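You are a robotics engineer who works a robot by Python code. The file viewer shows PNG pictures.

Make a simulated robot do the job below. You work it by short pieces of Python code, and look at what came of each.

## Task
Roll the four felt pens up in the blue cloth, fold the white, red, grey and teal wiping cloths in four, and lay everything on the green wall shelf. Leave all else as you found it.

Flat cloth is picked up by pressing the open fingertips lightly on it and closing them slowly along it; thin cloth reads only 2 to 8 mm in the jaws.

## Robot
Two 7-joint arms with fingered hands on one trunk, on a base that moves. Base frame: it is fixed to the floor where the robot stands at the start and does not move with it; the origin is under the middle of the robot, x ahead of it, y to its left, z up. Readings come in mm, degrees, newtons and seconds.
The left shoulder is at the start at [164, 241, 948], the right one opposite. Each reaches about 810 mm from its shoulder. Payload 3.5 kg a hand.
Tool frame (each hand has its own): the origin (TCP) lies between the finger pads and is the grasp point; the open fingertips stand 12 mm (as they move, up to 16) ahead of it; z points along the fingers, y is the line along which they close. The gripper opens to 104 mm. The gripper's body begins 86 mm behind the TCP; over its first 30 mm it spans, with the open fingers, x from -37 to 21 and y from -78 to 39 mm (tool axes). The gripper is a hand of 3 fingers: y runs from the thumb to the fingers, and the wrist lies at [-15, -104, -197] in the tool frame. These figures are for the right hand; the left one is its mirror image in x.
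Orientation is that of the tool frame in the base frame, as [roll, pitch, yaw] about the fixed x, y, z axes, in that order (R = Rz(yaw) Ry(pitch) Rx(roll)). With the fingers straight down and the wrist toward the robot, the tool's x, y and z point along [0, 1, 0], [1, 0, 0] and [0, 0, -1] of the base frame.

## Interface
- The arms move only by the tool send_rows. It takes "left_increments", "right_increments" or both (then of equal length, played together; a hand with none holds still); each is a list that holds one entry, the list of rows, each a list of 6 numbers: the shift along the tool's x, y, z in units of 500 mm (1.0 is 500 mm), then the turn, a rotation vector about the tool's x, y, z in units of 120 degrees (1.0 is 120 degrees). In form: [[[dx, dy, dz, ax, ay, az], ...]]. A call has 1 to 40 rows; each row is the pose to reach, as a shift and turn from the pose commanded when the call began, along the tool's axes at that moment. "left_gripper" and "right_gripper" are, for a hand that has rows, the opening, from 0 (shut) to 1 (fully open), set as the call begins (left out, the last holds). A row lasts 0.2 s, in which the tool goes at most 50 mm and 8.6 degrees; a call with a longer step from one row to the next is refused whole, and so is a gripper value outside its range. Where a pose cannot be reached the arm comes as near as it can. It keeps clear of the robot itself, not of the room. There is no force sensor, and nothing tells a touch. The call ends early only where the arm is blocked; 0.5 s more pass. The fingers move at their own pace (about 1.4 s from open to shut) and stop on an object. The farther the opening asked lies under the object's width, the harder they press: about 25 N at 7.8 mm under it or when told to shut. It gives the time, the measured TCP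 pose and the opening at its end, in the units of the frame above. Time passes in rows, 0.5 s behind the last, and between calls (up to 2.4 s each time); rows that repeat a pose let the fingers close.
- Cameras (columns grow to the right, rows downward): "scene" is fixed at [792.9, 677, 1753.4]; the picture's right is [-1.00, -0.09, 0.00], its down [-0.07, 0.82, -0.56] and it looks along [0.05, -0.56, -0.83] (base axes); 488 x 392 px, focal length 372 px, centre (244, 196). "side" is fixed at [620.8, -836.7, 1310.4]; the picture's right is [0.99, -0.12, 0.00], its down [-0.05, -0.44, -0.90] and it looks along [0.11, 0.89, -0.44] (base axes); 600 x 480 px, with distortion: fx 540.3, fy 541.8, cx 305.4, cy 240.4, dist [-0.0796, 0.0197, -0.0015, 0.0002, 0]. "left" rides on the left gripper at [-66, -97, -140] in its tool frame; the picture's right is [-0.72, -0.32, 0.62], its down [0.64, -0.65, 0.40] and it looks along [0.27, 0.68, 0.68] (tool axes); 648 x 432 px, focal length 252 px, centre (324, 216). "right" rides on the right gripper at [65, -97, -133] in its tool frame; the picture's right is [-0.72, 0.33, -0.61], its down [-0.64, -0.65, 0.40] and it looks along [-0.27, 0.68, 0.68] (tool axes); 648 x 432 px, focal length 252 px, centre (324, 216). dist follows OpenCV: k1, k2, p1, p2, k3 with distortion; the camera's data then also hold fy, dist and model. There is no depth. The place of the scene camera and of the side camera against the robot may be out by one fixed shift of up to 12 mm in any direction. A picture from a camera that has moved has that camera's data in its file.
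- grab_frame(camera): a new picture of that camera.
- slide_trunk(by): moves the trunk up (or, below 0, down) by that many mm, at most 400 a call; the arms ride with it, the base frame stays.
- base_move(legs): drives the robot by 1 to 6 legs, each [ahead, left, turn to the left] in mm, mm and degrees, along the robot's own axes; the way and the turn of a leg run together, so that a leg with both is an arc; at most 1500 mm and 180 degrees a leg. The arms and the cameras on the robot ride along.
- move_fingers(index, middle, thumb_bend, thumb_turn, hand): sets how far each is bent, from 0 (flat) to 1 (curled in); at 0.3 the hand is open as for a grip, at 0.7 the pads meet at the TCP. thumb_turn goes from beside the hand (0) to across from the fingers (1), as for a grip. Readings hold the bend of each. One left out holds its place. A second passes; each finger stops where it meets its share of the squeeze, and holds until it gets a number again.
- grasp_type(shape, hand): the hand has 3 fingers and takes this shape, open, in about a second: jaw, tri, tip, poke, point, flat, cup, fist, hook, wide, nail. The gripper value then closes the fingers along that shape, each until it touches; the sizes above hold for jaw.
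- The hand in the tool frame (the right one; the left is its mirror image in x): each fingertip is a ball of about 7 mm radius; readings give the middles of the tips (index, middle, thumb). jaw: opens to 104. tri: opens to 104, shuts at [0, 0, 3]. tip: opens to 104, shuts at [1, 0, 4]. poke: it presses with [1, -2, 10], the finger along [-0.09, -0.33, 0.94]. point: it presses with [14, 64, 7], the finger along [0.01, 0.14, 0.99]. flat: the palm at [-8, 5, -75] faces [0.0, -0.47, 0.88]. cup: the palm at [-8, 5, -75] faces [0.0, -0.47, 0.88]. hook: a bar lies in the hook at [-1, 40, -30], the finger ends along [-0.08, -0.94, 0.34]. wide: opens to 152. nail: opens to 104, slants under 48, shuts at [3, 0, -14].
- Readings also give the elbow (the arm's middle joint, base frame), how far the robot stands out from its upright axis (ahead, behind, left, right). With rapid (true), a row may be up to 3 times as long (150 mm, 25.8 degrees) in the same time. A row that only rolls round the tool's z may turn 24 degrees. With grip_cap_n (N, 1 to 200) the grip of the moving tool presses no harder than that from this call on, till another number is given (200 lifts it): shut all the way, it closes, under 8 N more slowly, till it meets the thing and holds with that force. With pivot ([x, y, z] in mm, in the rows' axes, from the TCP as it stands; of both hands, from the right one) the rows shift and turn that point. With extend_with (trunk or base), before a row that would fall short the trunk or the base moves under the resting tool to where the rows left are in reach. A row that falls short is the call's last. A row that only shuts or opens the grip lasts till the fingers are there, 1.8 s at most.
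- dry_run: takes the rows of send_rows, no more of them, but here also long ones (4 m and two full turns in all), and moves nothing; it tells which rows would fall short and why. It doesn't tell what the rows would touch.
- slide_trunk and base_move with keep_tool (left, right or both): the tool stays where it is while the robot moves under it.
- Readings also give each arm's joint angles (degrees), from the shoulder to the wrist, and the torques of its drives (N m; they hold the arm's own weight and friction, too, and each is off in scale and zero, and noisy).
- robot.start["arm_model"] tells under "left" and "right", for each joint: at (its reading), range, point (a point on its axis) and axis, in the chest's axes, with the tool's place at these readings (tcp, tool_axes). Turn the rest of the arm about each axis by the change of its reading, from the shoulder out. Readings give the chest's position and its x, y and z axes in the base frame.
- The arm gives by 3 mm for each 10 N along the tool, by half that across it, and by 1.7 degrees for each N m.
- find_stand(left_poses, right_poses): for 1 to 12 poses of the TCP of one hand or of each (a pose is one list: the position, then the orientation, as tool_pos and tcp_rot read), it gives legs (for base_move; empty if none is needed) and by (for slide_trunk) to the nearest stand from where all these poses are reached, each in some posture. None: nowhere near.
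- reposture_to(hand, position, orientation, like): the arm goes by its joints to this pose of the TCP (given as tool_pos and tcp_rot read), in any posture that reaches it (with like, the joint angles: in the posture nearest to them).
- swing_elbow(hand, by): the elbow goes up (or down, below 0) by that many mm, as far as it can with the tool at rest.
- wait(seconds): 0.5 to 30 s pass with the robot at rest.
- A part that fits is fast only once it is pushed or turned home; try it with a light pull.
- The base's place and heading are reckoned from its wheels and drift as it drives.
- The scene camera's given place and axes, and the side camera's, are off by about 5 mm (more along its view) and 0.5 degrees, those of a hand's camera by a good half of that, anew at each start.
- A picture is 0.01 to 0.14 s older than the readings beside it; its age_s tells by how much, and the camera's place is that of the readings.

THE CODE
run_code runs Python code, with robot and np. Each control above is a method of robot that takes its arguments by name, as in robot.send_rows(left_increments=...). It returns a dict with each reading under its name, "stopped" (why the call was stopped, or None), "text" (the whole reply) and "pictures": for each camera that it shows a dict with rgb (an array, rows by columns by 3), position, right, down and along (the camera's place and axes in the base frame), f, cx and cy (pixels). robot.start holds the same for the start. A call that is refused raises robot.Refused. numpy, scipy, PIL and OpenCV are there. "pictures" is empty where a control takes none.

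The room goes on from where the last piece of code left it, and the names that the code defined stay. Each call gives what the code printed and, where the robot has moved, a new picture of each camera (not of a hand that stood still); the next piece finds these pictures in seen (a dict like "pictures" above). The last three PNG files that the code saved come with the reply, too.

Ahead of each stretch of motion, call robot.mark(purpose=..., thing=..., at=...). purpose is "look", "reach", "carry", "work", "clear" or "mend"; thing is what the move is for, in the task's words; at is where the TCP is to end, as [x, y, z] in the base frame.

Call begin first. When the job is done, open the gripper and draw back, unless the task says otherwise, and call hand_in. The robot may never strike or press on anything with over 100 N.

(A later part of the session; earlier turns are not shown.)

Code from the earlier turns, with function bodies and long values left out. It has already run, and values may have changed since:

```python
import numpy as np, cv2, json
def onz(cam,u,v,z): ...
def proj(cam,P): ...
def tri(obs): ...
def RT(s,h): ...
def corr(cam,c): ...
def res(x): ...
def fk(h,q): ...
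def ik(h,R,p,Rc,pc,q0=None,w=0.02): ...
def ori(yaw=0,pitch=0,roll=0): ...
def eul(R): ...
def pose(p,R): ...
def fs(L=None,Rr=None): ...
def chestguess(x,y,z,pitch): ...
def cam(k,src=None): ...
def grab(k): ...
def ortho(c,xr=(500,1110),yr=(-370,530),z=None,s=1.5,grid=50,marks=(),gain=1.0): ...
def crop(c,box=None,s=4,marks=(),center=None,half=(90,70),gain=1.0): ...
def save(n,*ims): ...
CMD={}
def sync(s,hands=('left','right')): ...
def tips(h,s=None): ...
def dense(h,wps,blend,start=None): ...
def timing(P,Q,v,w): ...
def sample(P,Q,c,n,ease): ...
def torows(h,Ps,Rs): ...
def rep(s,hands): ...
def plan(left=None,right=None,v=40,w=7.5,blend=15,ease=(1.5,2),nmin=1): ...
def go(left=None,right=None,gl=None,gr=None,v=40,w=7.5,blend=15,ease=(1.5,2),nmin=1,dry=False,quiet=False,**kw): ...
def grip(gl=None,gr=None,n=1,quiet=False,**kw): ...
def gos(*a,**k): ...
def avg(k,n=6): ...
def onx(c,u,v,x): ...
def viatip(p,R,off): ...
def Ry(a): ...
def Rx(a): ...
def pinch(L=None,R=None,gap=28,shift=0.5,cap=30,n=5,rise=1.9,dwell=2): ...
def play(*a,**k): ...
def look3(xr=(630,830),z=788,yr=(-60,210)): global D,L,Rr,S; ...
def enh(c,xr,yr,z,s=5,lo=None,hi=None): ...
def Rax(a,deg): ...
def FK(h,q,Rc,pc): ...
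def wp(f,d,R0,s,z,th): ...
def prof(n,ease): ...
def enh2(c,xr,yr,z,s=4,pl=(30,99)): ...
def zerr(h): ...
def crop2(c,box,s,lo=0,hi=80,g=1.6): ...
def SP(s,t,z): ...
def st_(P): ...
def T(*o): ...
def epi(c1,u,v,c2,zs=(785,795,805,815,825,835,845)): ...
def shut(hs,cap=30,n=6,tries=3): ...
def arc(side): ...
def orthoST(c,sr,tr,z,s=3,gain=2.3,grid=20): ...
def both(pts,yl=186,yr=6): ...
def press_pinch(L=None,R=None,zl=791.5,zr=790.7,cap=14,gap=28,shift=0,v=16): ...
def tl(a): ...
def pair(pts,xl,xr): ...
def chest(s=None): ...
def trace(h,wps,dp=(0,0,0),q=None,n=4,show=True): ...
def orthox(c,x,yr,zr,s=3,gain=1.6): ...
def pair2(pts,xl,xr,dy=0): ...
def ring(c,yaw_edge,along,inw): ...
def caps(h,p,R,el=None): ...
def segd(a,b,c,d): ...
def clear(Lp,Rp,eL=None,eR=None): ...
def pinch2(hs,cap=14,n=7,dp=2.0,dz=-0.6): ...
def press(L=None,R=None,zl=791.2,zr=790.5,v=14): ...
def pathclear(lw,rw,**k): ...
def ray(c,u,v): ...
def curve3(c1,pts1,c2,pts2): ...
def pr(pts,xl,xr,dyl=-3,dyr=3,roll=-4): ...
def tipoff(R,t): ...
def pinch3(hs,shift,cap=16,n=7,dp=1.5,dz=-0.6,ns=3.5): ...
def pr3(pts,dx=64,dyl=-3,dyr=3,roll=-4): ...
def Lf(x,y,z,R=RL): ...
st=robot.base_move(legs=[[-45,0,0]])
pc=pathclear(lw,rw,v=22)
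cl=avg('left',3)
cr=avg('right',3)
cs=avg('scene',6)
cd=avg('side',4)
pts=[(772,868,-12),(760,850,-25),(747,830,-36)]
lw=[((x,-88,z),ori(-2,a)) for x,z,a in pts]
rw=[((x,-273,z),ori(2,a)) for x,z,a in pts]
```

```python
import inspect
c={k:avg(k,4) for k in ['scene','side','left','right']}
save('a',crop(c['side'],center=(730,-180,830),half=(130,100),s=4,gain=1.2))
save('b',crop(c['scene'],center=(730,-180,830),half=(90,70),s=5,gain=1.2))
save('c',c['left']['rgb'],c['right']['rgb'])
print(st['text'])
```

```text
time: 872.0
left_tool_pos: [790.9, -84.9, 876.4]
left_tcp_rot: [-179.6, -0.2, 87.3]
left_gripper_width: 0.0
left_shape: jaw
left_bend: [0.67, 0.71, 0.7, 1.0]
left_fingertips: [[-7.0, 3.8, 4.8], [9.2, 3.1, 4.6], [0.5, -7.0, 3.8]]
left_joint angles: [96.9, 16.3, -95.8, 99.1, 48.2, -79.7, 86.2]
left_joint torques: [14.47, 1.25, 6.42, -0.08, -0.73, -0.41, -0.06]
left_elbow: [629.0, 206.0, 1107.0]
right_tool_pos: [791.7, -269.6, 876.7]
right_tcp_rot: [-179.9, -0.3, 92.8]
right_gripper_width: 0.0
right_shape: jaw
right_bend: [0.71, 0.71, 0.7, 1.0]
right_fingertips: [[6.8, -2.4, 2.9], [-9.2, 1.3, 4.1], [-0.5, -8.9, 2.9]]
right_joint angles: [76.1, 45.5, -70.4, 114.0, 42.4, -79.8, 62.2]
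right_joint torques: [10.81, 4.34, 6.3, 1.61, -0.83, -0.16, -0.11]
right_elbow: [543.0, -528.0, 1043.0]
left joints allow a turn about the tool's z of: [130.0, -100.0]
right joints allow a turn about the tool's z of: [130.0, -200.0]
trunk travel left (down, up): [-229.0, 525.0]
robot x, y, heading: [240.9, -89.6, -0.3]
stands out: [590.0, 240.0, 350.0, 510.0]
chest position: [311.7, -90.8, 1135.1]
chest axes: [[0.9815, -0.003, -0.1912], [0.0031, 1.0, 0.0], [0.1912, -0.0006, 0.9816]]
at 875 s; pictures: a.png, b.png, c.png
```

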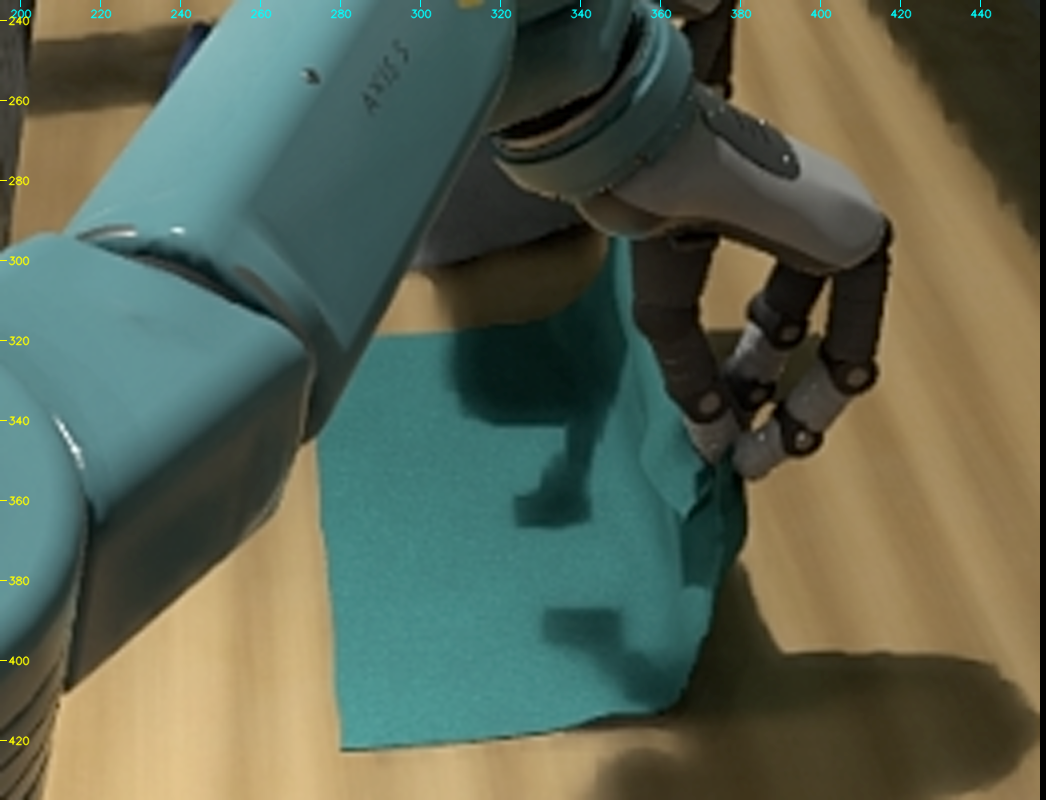

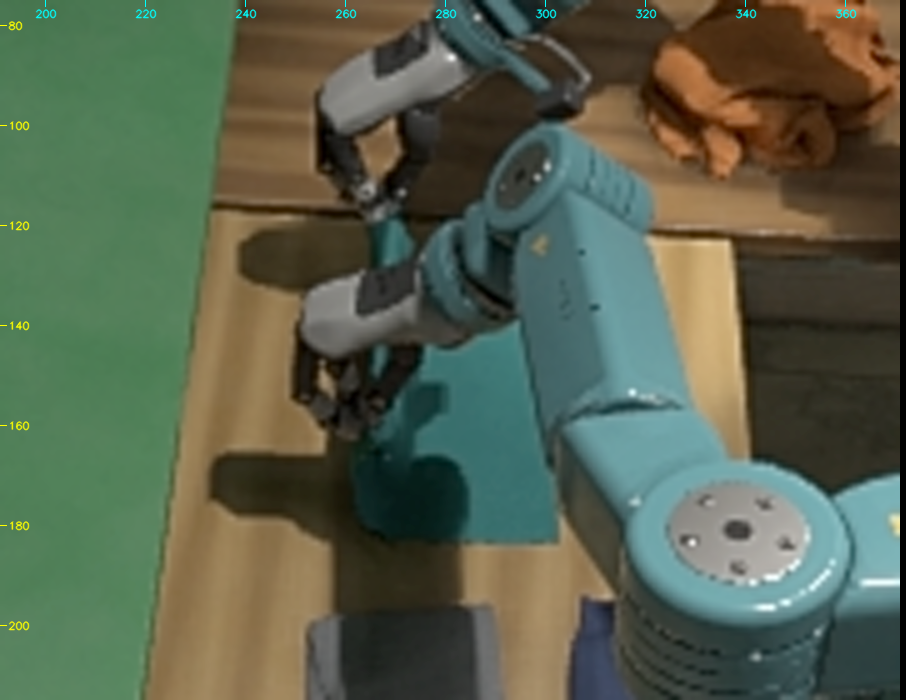

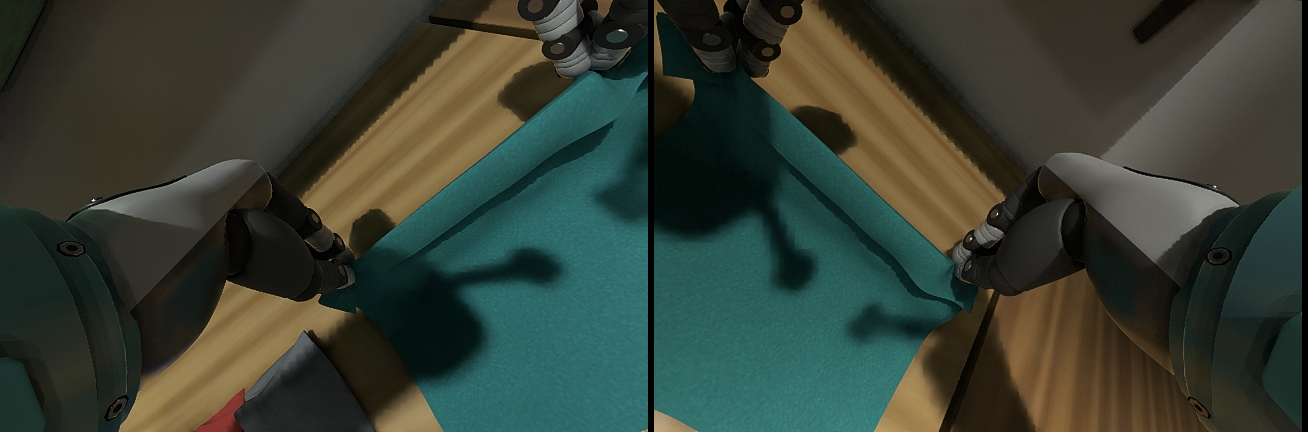

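```python
def tw(pts,yl=-87,yr=-273,yaw=5):
    lw=[((x,yl,z),ori(-yaw,a)) for x,z,a in pts]
    rw=[((x,yr,z),ori(yaw,a)) for x,z,a in pts]
    return lw,rw
lw,rw=tw([(772,868,-12),(760,850,-25),(747,830,-36)])
print(pathclear(lw,rw,v=12))
print(clear(CMD['left'][::-1],CMD['right'][::-1]))
for l,r in zip(lw,rw): print(clear(l,r))
```

```text
(7, 'cam', 'cam', 6)
(17, 'cam', 'cam')
(20, 'cam', 'cam')
(13, 'cam', 'cam')
(7, 'cam', 'cam')
at 875 s; pictures: none, as the robot has not moved
```

```python
for yaw in (6,7,8,10):
    lw,rw=tw([(772,868,-12),(760,850,-25),(747,830,-36)],yaw=yaw)
    print(yaw,pathclear(lw,rw,v=12))
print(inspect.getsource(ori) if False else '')
print(np.round(ori(-7,-36),3))
```

```text
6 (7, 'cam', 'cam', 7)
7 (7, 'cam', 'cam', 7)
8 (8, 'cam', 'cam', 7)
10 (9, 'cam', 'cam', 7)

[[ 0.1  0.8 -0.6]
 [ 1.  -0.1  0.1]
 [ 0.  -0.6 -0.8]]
at 875 s; pictures: none, as the robot has not moved
```

```python
def tw(pts,yl=-87,yr=-273,yaw=3,roll=3):
    lw=[((x,yl,z),ori(-yaw,a,roll)) for x,z,a in pts]
    rw=[((x,yr,z),ori(yaw,a,-roll)) for x,z,a in pts]
    return lw,rw
for roll in (-3,-2,2,3):
    lw,rw=tw([(772,868,-12),(760,850,-25),(747,830,-36)],roll=roll)
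    print(roll,pathclear(lw,rw,v=12))
```

```text
-3 (19, 'cam', 'cam', 0)
-2 (16, 'cam', 'cam', 7)
2 (-4, 'cam', 'cam', 7)
3 (-8, 'cam', 'cam', 6)
at 875 s; pictures: none, as the robot has not moved
```

```python
robot.mark(purpose="work",thing="teal wiping cloth",at=[747,-180,830])
lw,rw=tw([(772,868,-12),(760,850,-25),(747,830,-36)],yl=-86,yr=-272,roll=-2)
assert pathclear(lw,rw,v=12)[0]>=8
gos(lw,rw,v=12)
c={k:avg(k,4) for k in ['scene','side','left','right']}
save('a',crop(c['side'],center=(730,-180,810),half=(110,80),s=5,gain=1.2))
save('b',ortho(c['left'],(620,840),(-330,-30),z=783,s=3,gain=1.3),ortho(c['right'],(620,840),(-330,-30),z=783,s=3,gain=1.3))
save('c',c['left']['rgb'],c['right']['rgb'])
```

```text
left p [746.8 -87.  829.8] err [-0.2 -1.  -0.2] rot err 0.2 w 0.0 q [91, 9, -90, 72, 81, -84, 62] tipz [823.9 824.  830.9]
right p [ 746.5 -271.   829.8] err [-0.5  1.  -0.2] rot err 0.4 w 0.0 q [78, 35, -70, 88, 71, -94, 47] tipz [829.  825.5 831.2]
at 877 s; pictures: scene, right, left, side, a.png, b.png, c.png
```

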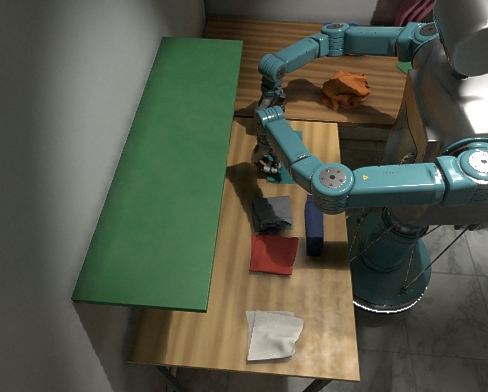

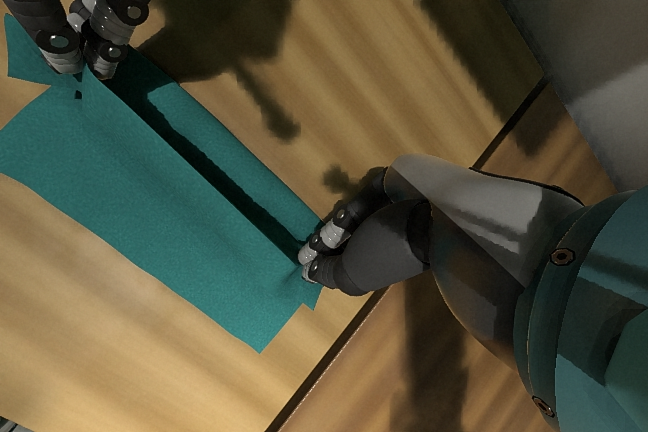

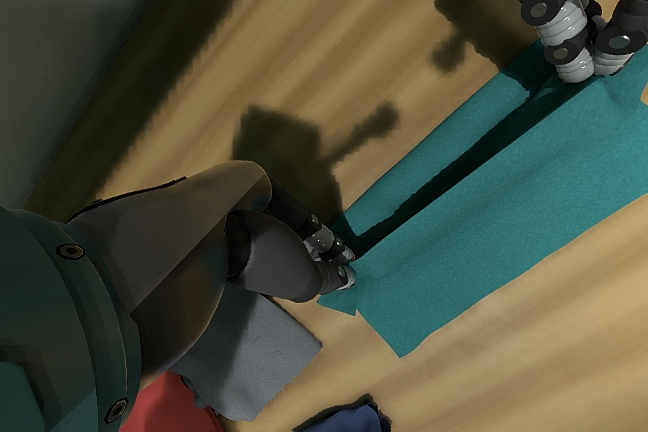

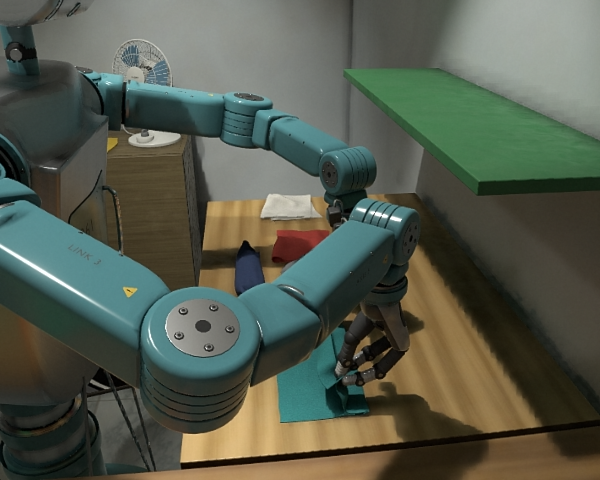

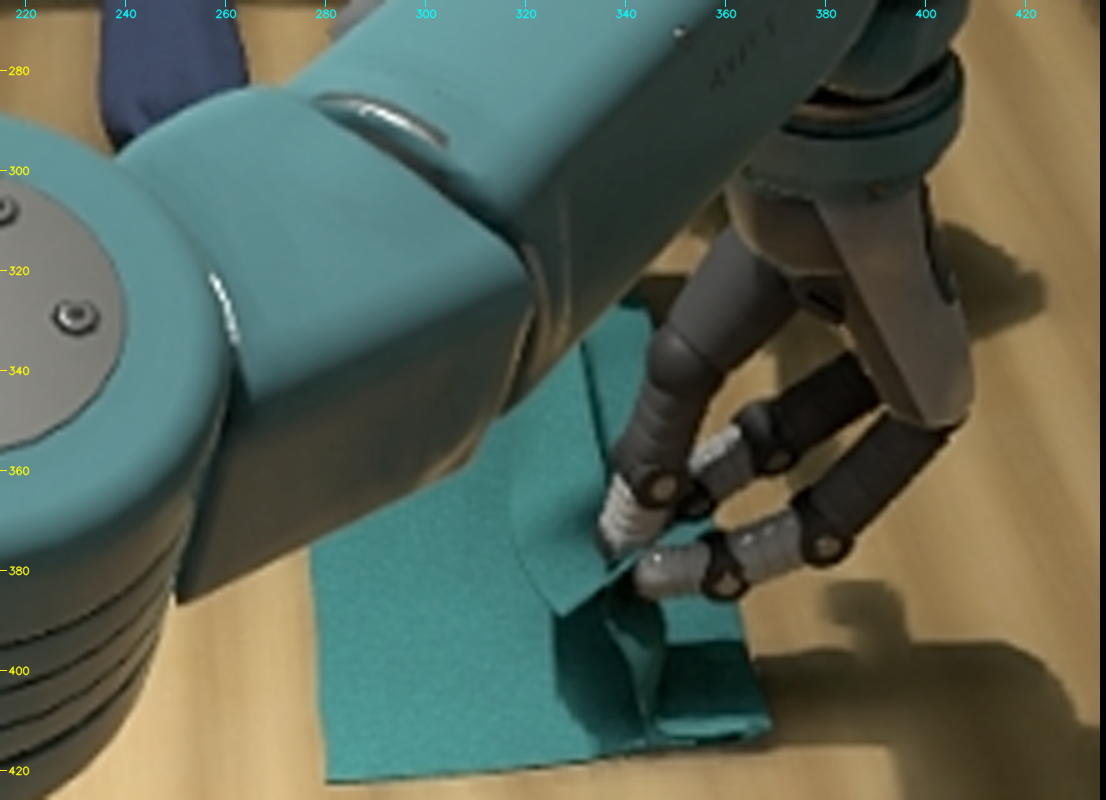

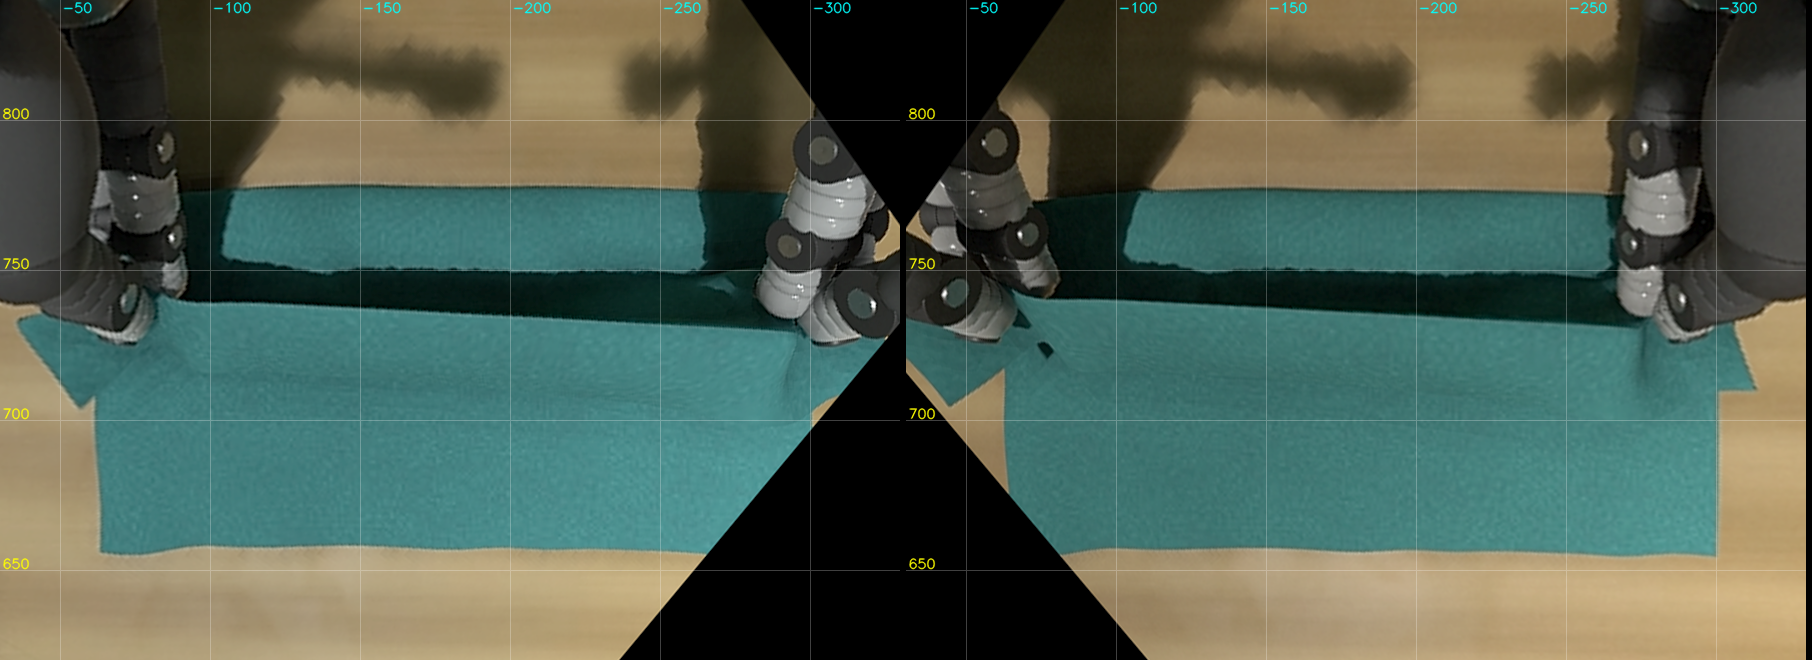

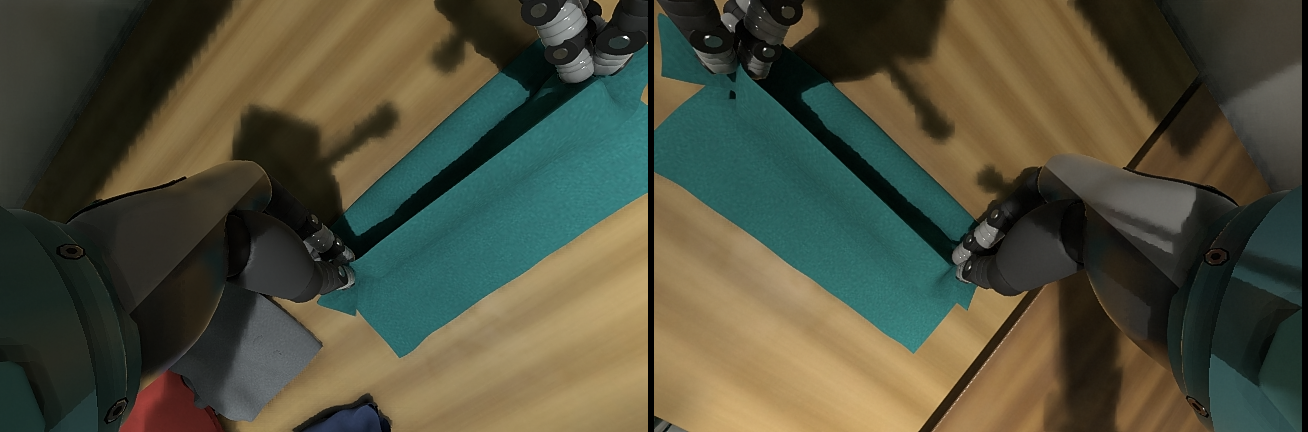

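```python
robot.mark(purpose="work",thing="teal wiping cloth",at=[703,-180,814])
lw,rw=tw([(720,822,-36),(703,815,-34)],yl=-86,yr=-272,roll=-2)
assert pathclear(lw,rw,v=10)[0]>=8
gos(lw,rw,v=10)
c={k:avg(k,4) for k in ['side','left','right']}
save('a',crop(c['side'],center=(710,-200,800),half=(90,70),s=6,gain=1.2))
save('b',ortho(c['left'],(620,840),(-330,-30),z=785,s=3,gain=1.3),ortho(c['right'],(620,840),(-330,-30),z=785,s=3,gain=1.3))
```

```text
left p [702.7 -86.8 815.6] err [-0.3 -0.8  0.6] rot err 0.4 w 0.0 q [89, 14, -91, 87, 76, -83, 72] tipz [809.7 809.8 816.4]
right p [ 703.  -271.4  814.7] err [-0.   0.6 -0.3] rot err 0.1 w 0.0 q [73, 41, -70, 102, 68, -92, 55] tipz [813.8 810.3 815.8]
at 879 s; pictures: scene, right, left, side, a.png, b.png
```

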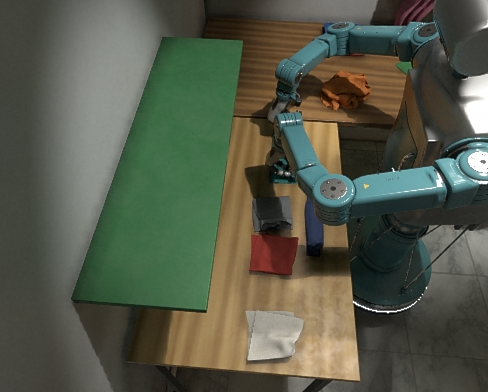

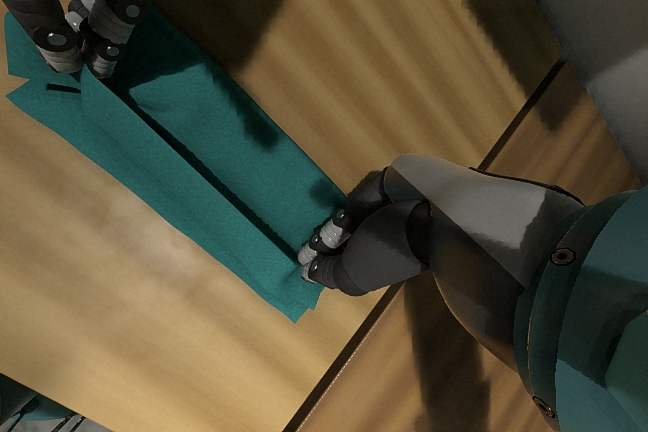

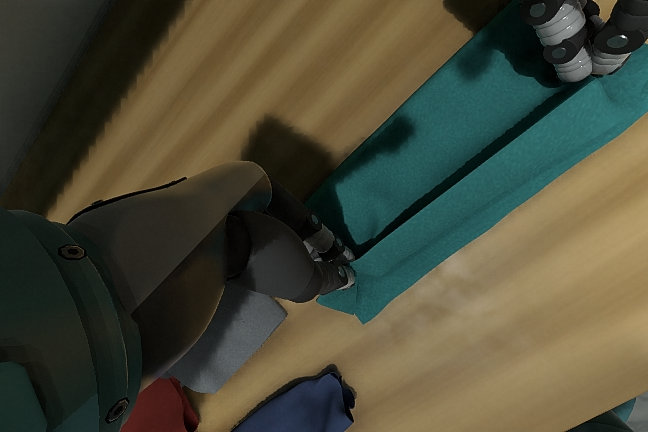

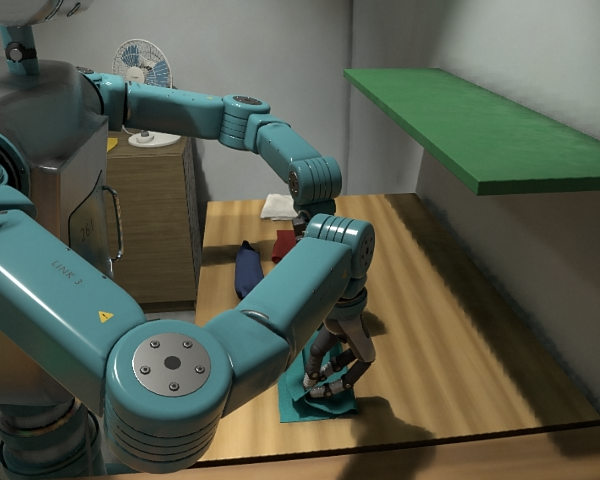

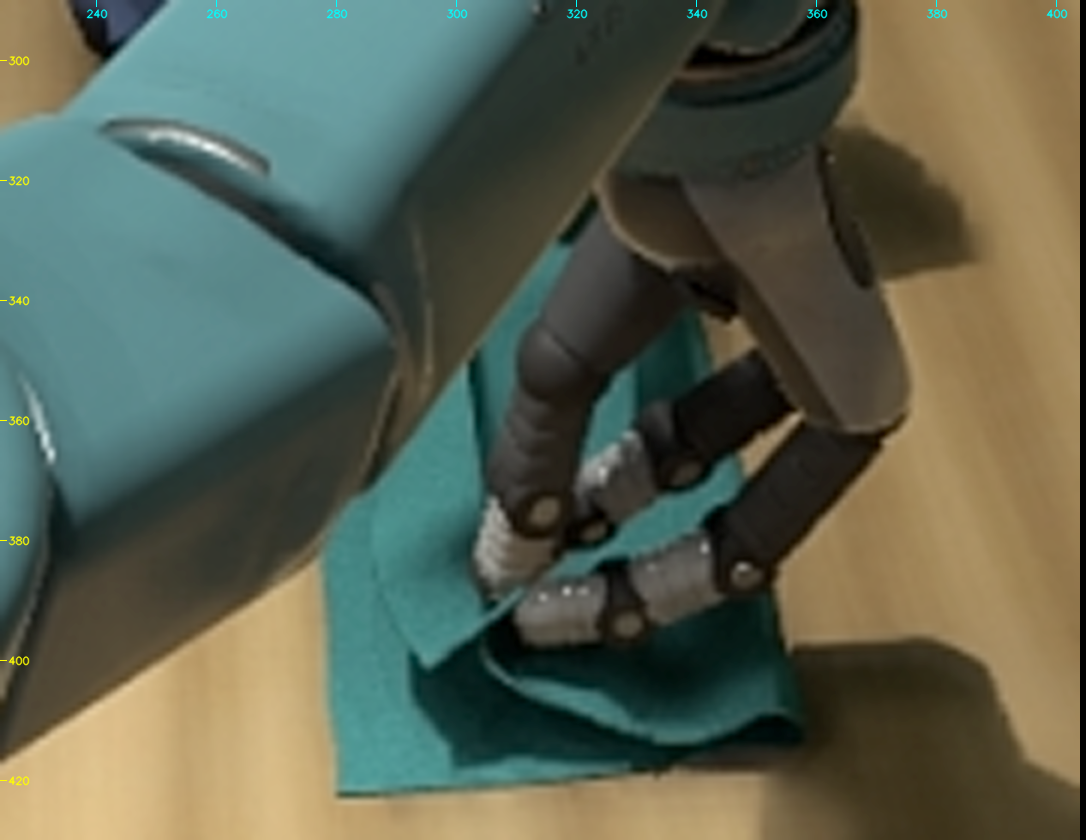

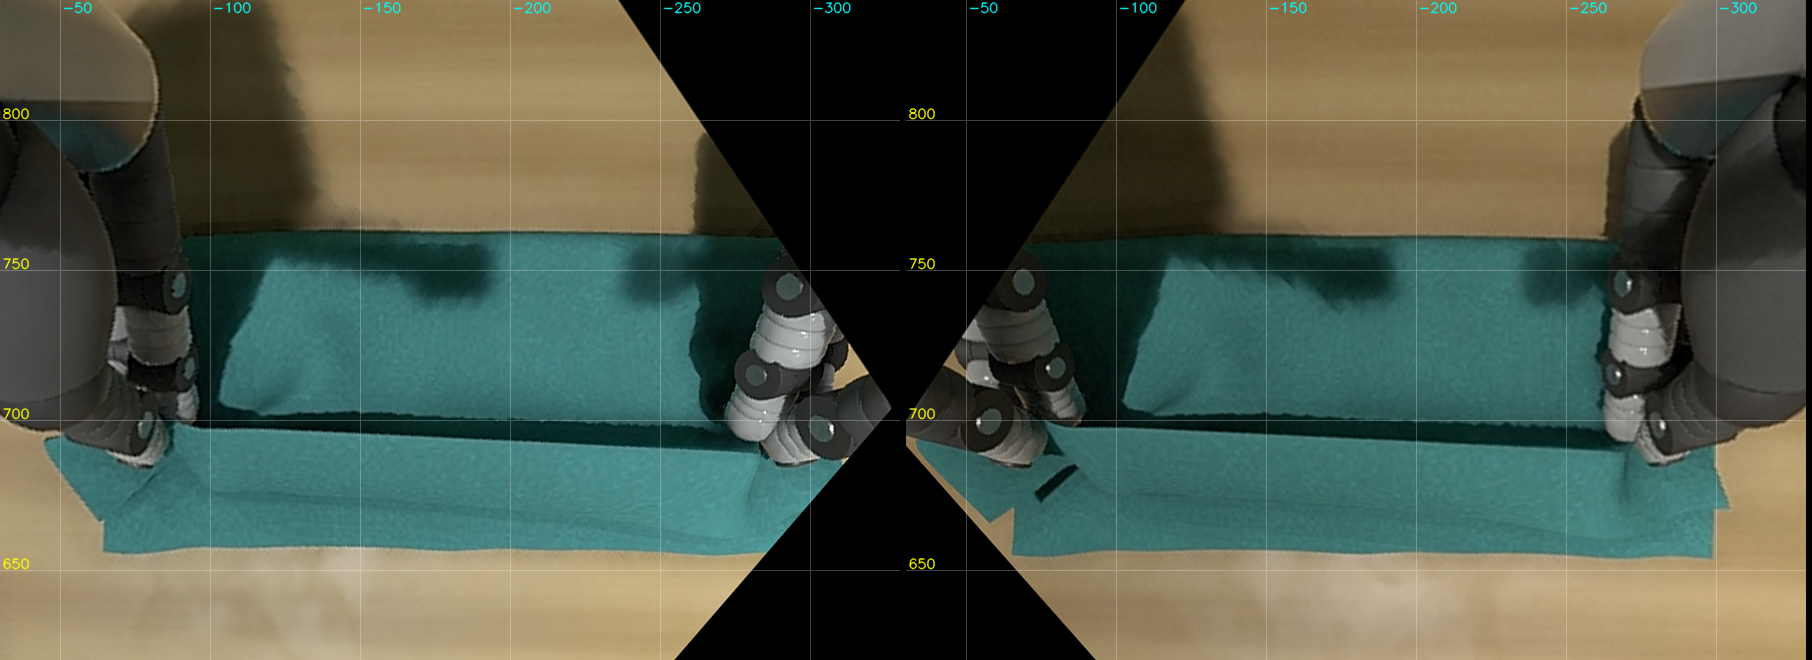

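```python
robot.mark(purpose="mend",thing="teal wiping cloth",at=[728,-180,808])
lw,rw=tw([(740,835,-30),(772,860,-15),(790,875,-6)],yl=-86,yr=-272,roll=-2)
assert pathclear(lw,rw,v=14)[0]>=8
gos(lw,rw,v=14)
lw,rw=tw([(772,867,-12),(760,850,-25),(747,830,-34),(737,816,-35),(726,807,-34)],yl=-86,yr=-272,roll=-2)
assert pathclear(lw,rw,v=12)[0]>=8
gos(lw,rw,v=12,blend=8)
c={k:avg(k,4) for k in ['side','left','right']}
save('a',crop(c['side'],center=(720,-230,800),half=(80,60),s=6,gain=1.2))
save('b',ortho(c['left'],(620,840),(-330,-30),z=785,s=3,gain=1.3),ortho(c['right'],(620,840),(-330,-30),z=785,s=3,gain=1.3))
```

```text
left p [789.7 -86.8 874.7] err [-0.3 -0.8 -0.3] rot err 0.2 w 0.0 q [97, 16, -94, 95, 55, -78, 82] tipz [869.8 869.5 871.6]
right p [ 790.3 -271.4  875.3] err [0.3 0.6 0.3] rot err 0.2 w 0.0 q [77, 44, -68, 110, 50, -81, 58] tipz [872.9 870.8 872.2]
left p [725.9 -86.9 807.6] err [-0.1 -0.9  0.6] rot err 0.4 w 0.0 q [89, 12, -92, 80, 77, -81, 68] tipz [801.7 801.8 808.4]
right p [ 726.  -271.3  807.6] err [-0.   0.7  0.6] rot err 0.3 w 0.0 q [75, 38, -72, 95, 69, -90, 51] tipz [806.7 803.2 809.7]
at 884 s; pictures: scene, right, left, side, a.png, b.png
```

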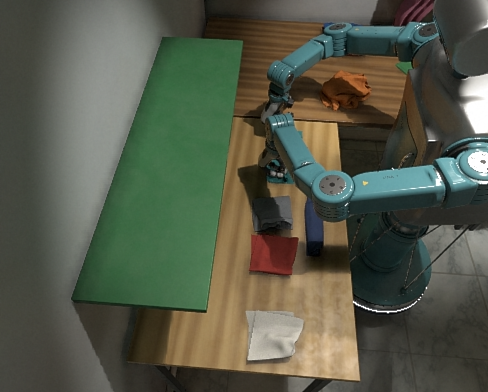

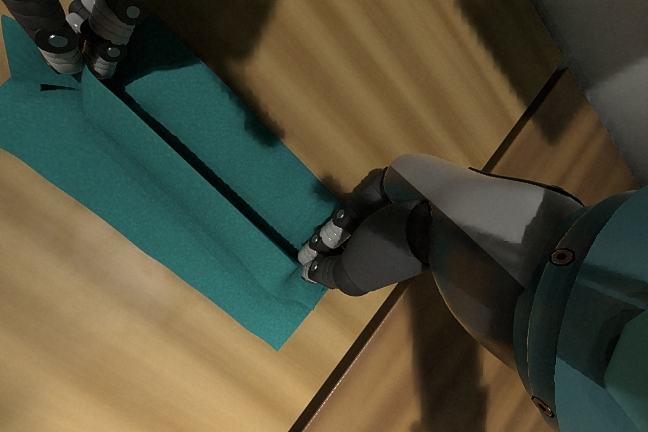

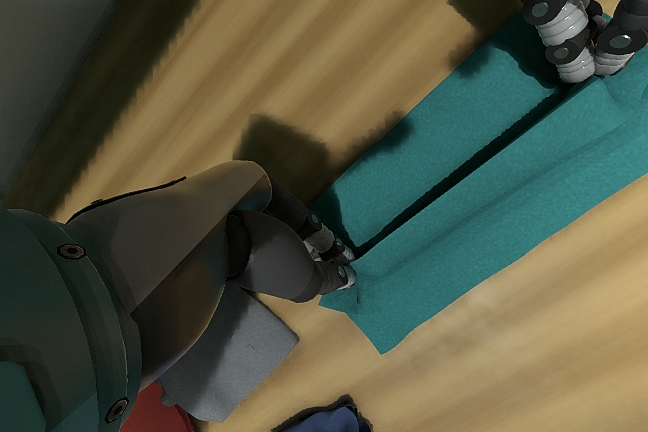

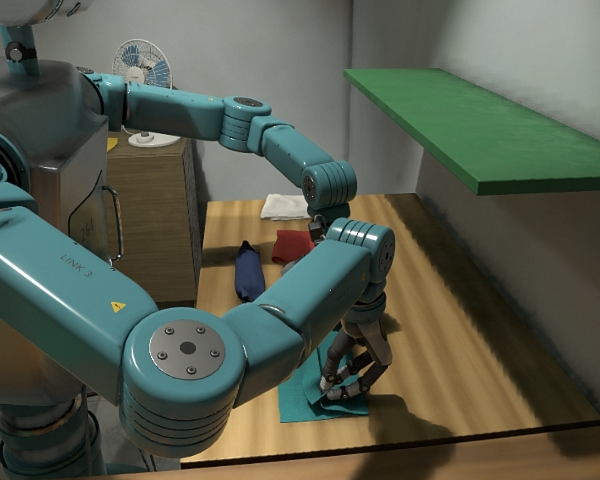

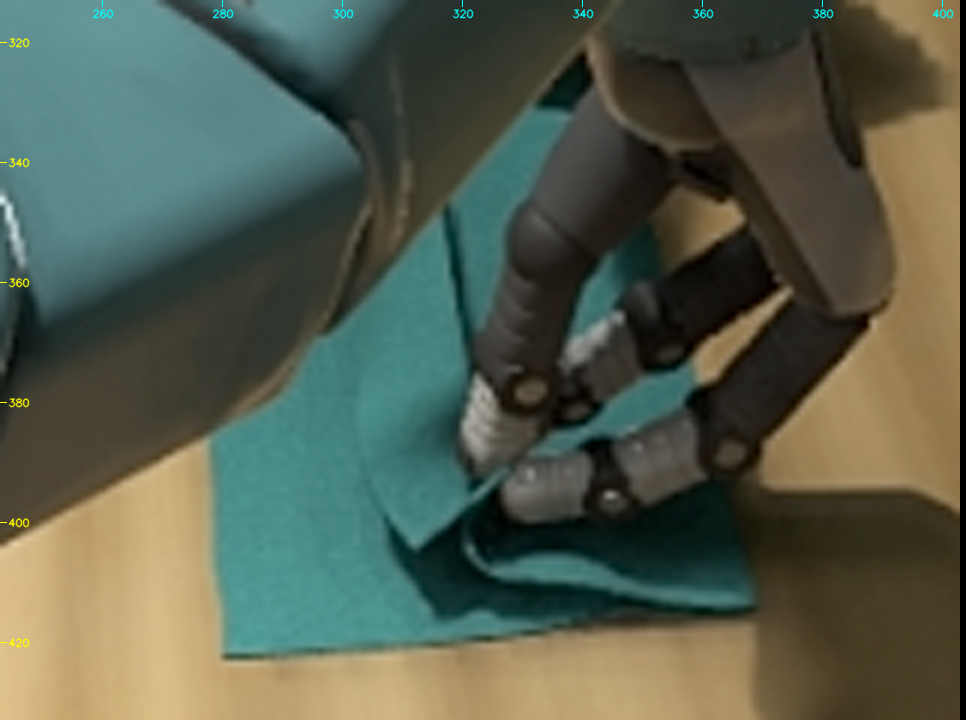

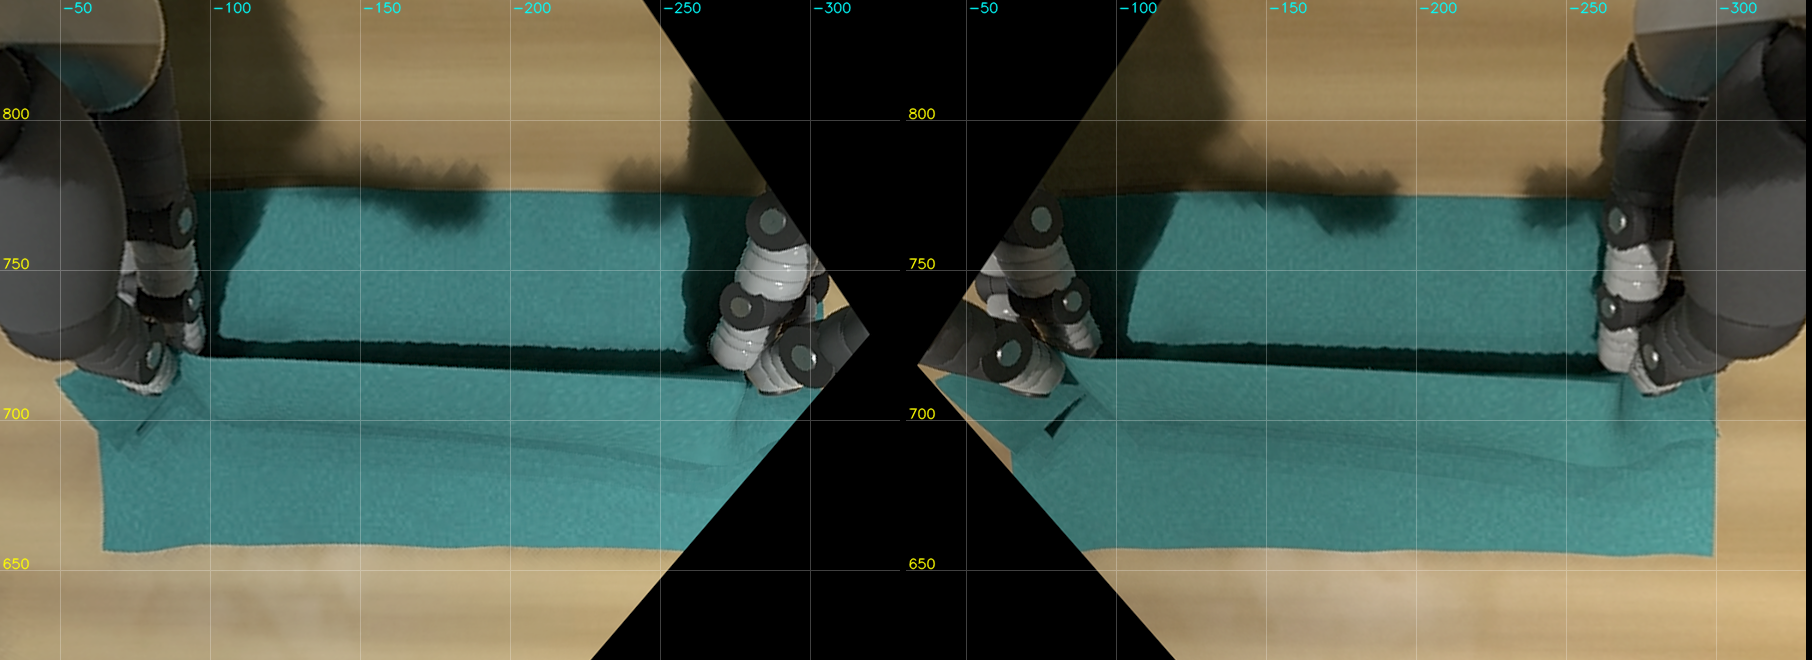

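```python
robot.mark(purpose="work",thing="teal wiping cloth",at=[709,-180,798])
lw,rw=tw([(716,803,-28),(709,798.5,-14)],yl=-86,yr=-272,roll=-1.5)
assert pathclear(lw,rw,v=8)[0]>=8
gos(lw,rw,v=7,w=5,blend=5)
c={k:avg(k,4) for k in ['side','left','right']}
save('a',crop(c['side'],center=(710,-250,795),half=(70,50),s=7,gain=1.2))
save('b',ortho(c['left'],(620,840),(-330,-30),z=785,s=3,gain=1.3),ortho(c['right'],(620,840),(-330,-30),z=785,s=3,gain=1.3))
print(zerr('left'),zerr('right'))
```

```text
left p [708.5 -86.7 798.5] err [-0.5 -0.7  0. ] rot err 0.5 w 0.0 q [89, 17, -99, 104, 53, -79, 91] tipz [793.1 793.  796.5]
right p [ 709.4 -270.8  798.4] err [ 0.4  1.2 -0.1] rot err 0.3 w 0.0 q [68, 48, -73, 118, 47, -81, 65] tipz [796.4 793.8 797.7]
0.0 -0.10000000000002274
at 885 s; pictures: scene, right, left, side, a.png, b.png
```

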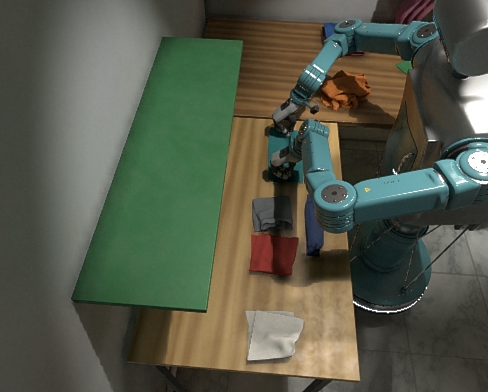

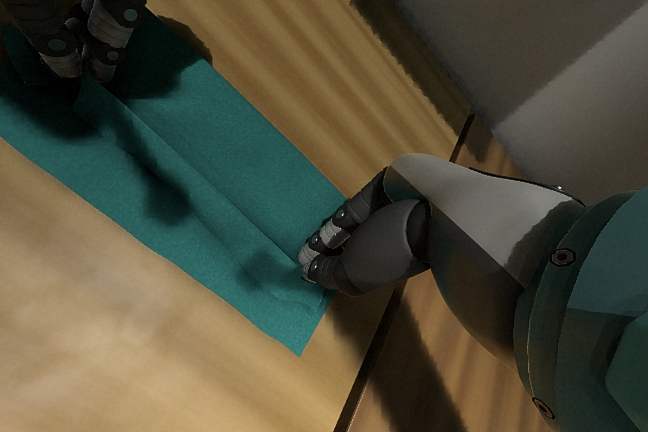

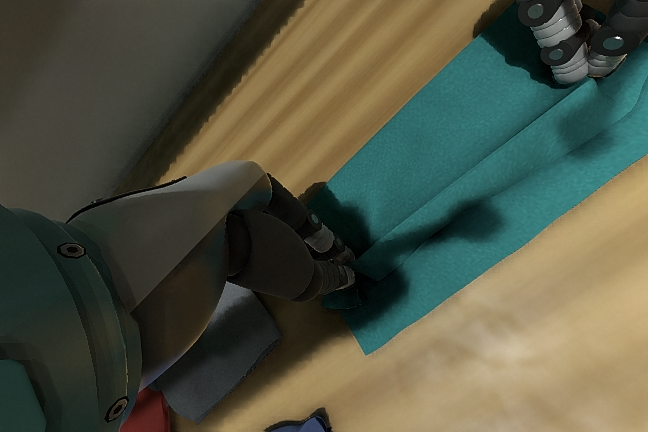

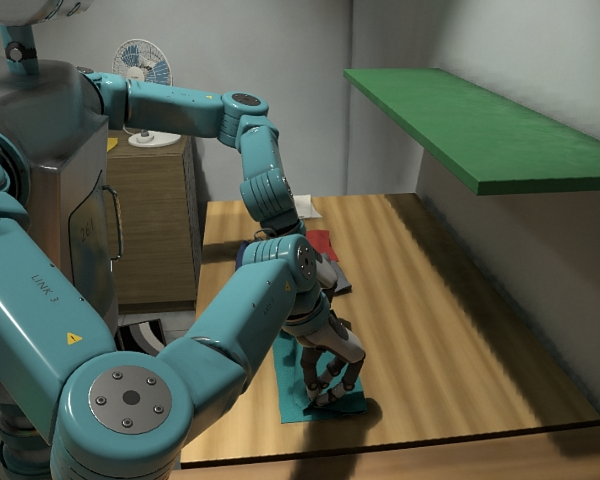

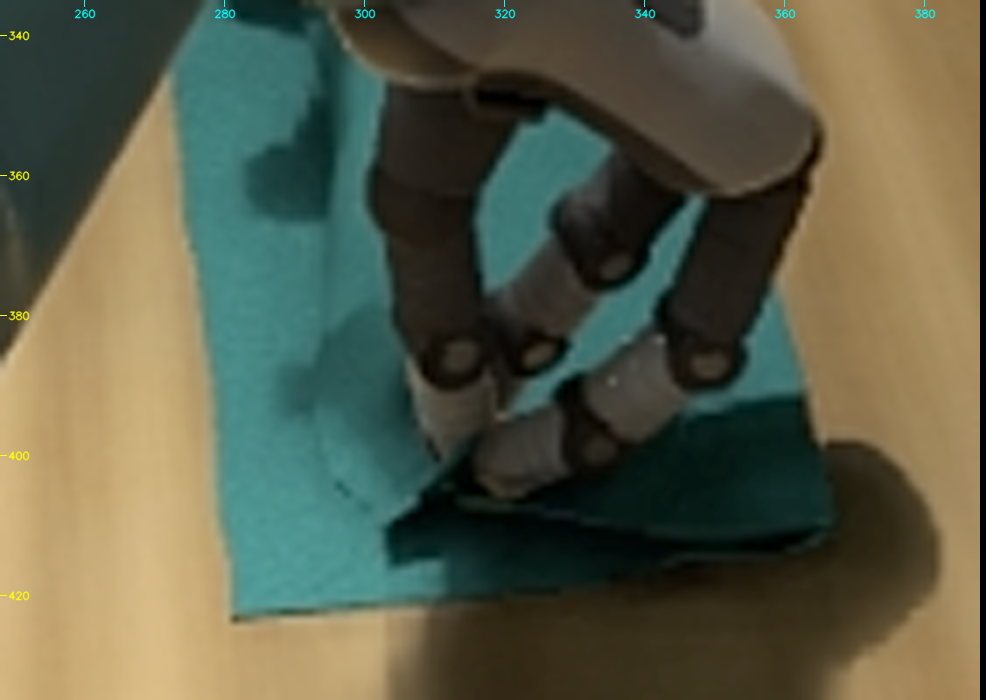

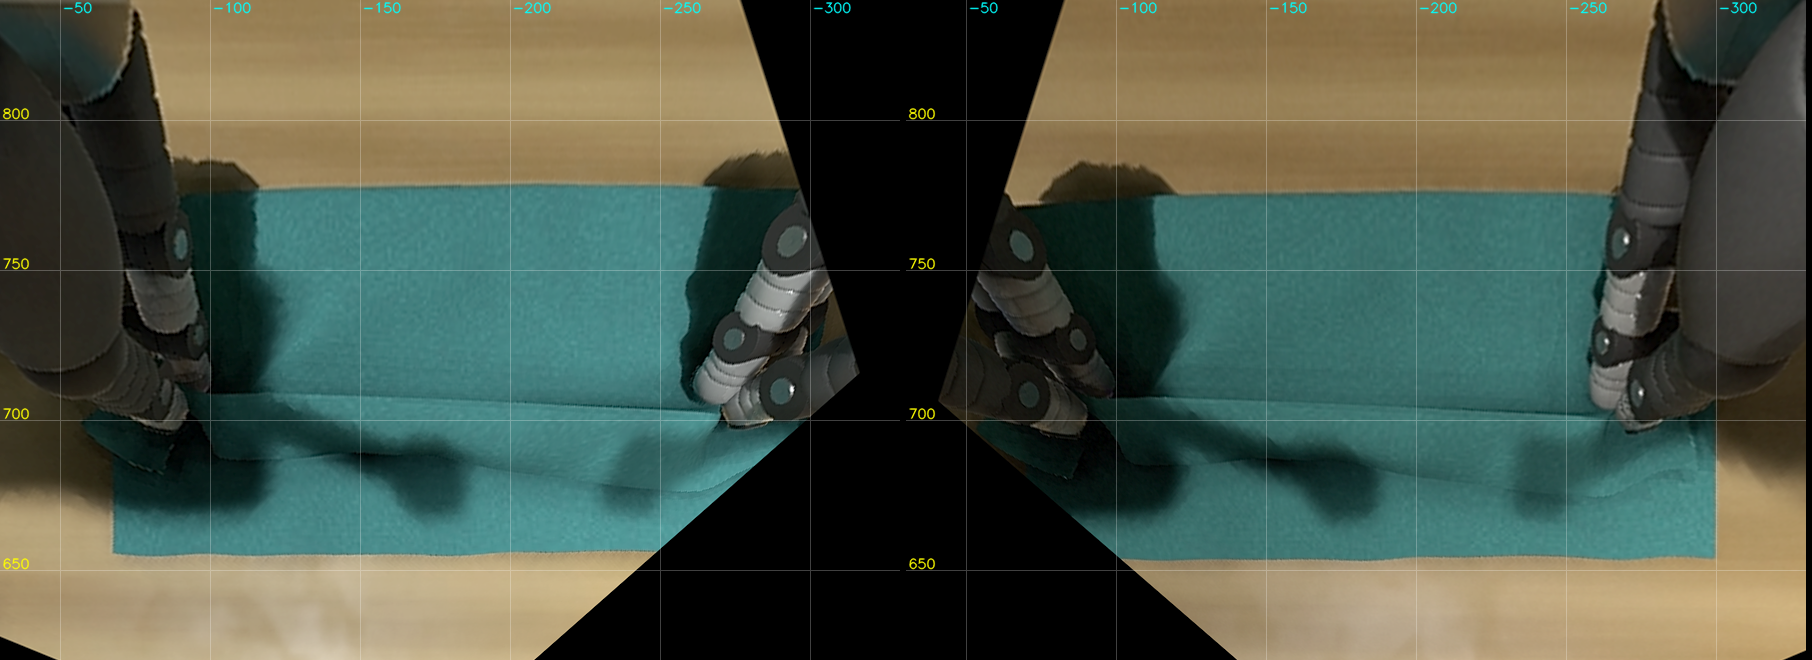

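```python
robot.mark(purpose="work",thing="teal wiping cloth",at=[693,-180,793])
RL=ori(-3,0,-1);RR=ori(3,0,1)
lw=[((708,-85.5,792.6),RL)];rw=[((708,-272,791.8),RR)]
print(pathclear(lw,rw,v=8))
gos(lw,rw,v=6,w=5)
print(zerr('left'),zerr('right'))
tr={'left':[(RL,np.array([708-15*min(1,(i+1)/3.),-85.5,792.4])) for i in range(4)],
    'right':[(RR,np.array([708-15*min(1,(i+1)/3.),-272,791.6])) for i in range(4)]}
import dis
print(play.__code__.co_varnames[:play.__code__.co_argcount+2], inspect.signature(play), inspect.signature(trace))
t=trace('left',[((700,-85.5,792.4),RL)],dp=4)
print(type(t),len(t),t[0] if len(t) else None)
```

```text
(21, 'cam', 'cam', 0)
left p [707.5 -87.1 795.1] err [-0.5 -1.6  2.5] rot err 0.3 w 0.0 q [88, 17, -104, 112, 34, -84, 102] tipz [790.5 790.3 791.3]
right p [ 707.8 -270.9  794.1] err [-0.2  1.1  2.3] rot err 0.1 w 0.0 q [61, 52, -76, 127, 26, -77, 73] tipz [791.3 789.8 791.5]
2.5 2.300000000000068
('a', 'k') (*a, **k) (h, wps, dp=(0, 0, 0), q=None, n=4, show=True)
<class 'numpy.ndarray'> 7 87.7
at 886 s; pictures: scene, right, left, side
```

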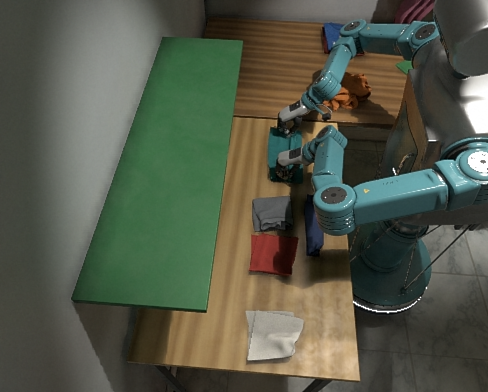

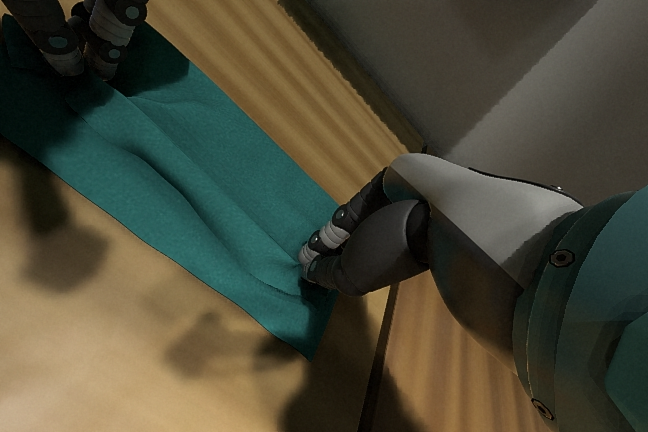

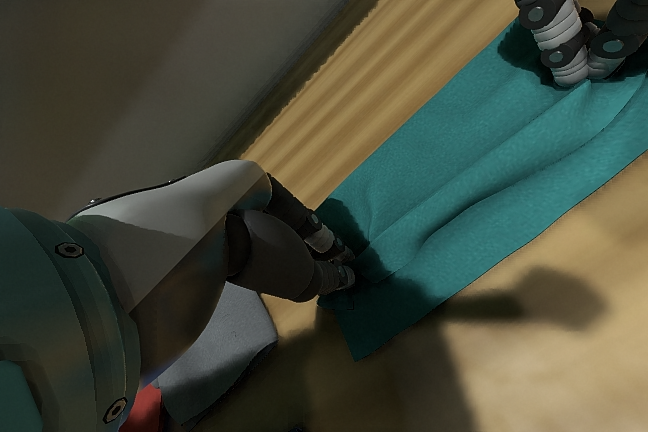

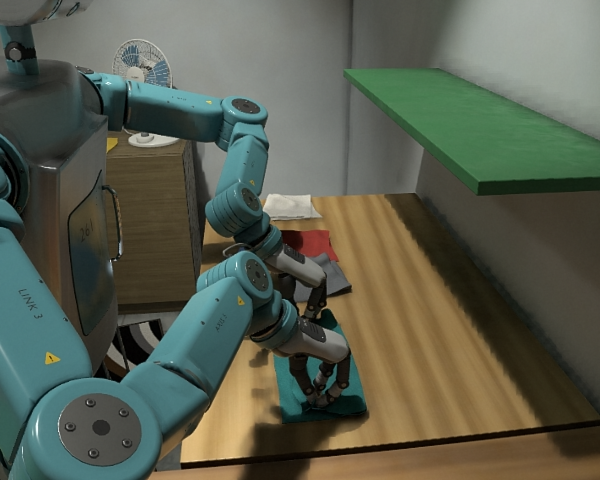

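```python
c={k:avg(k,4) for k in ['side','left','right']}
save('a',crop(c['side'],center=(710,-250,795),half=(70,50),s=7,gain=1.4))
save('b',ortho(c['left'],(620,840),(-330,-30),z=785,s=3,gain=1.8),ortho(c['right'],(620,840),(-330,-30),z=785,s=3,gain=1.8))
save('c',crop(c['left'],box=(260,40,648,400),s=2.3,gain=1.9),crop(c['right'],box=(0,40,388,400),s=2.3,gain=1.9))
```

```text
at 886 s; pictures: a.png, b.png, c.png
```

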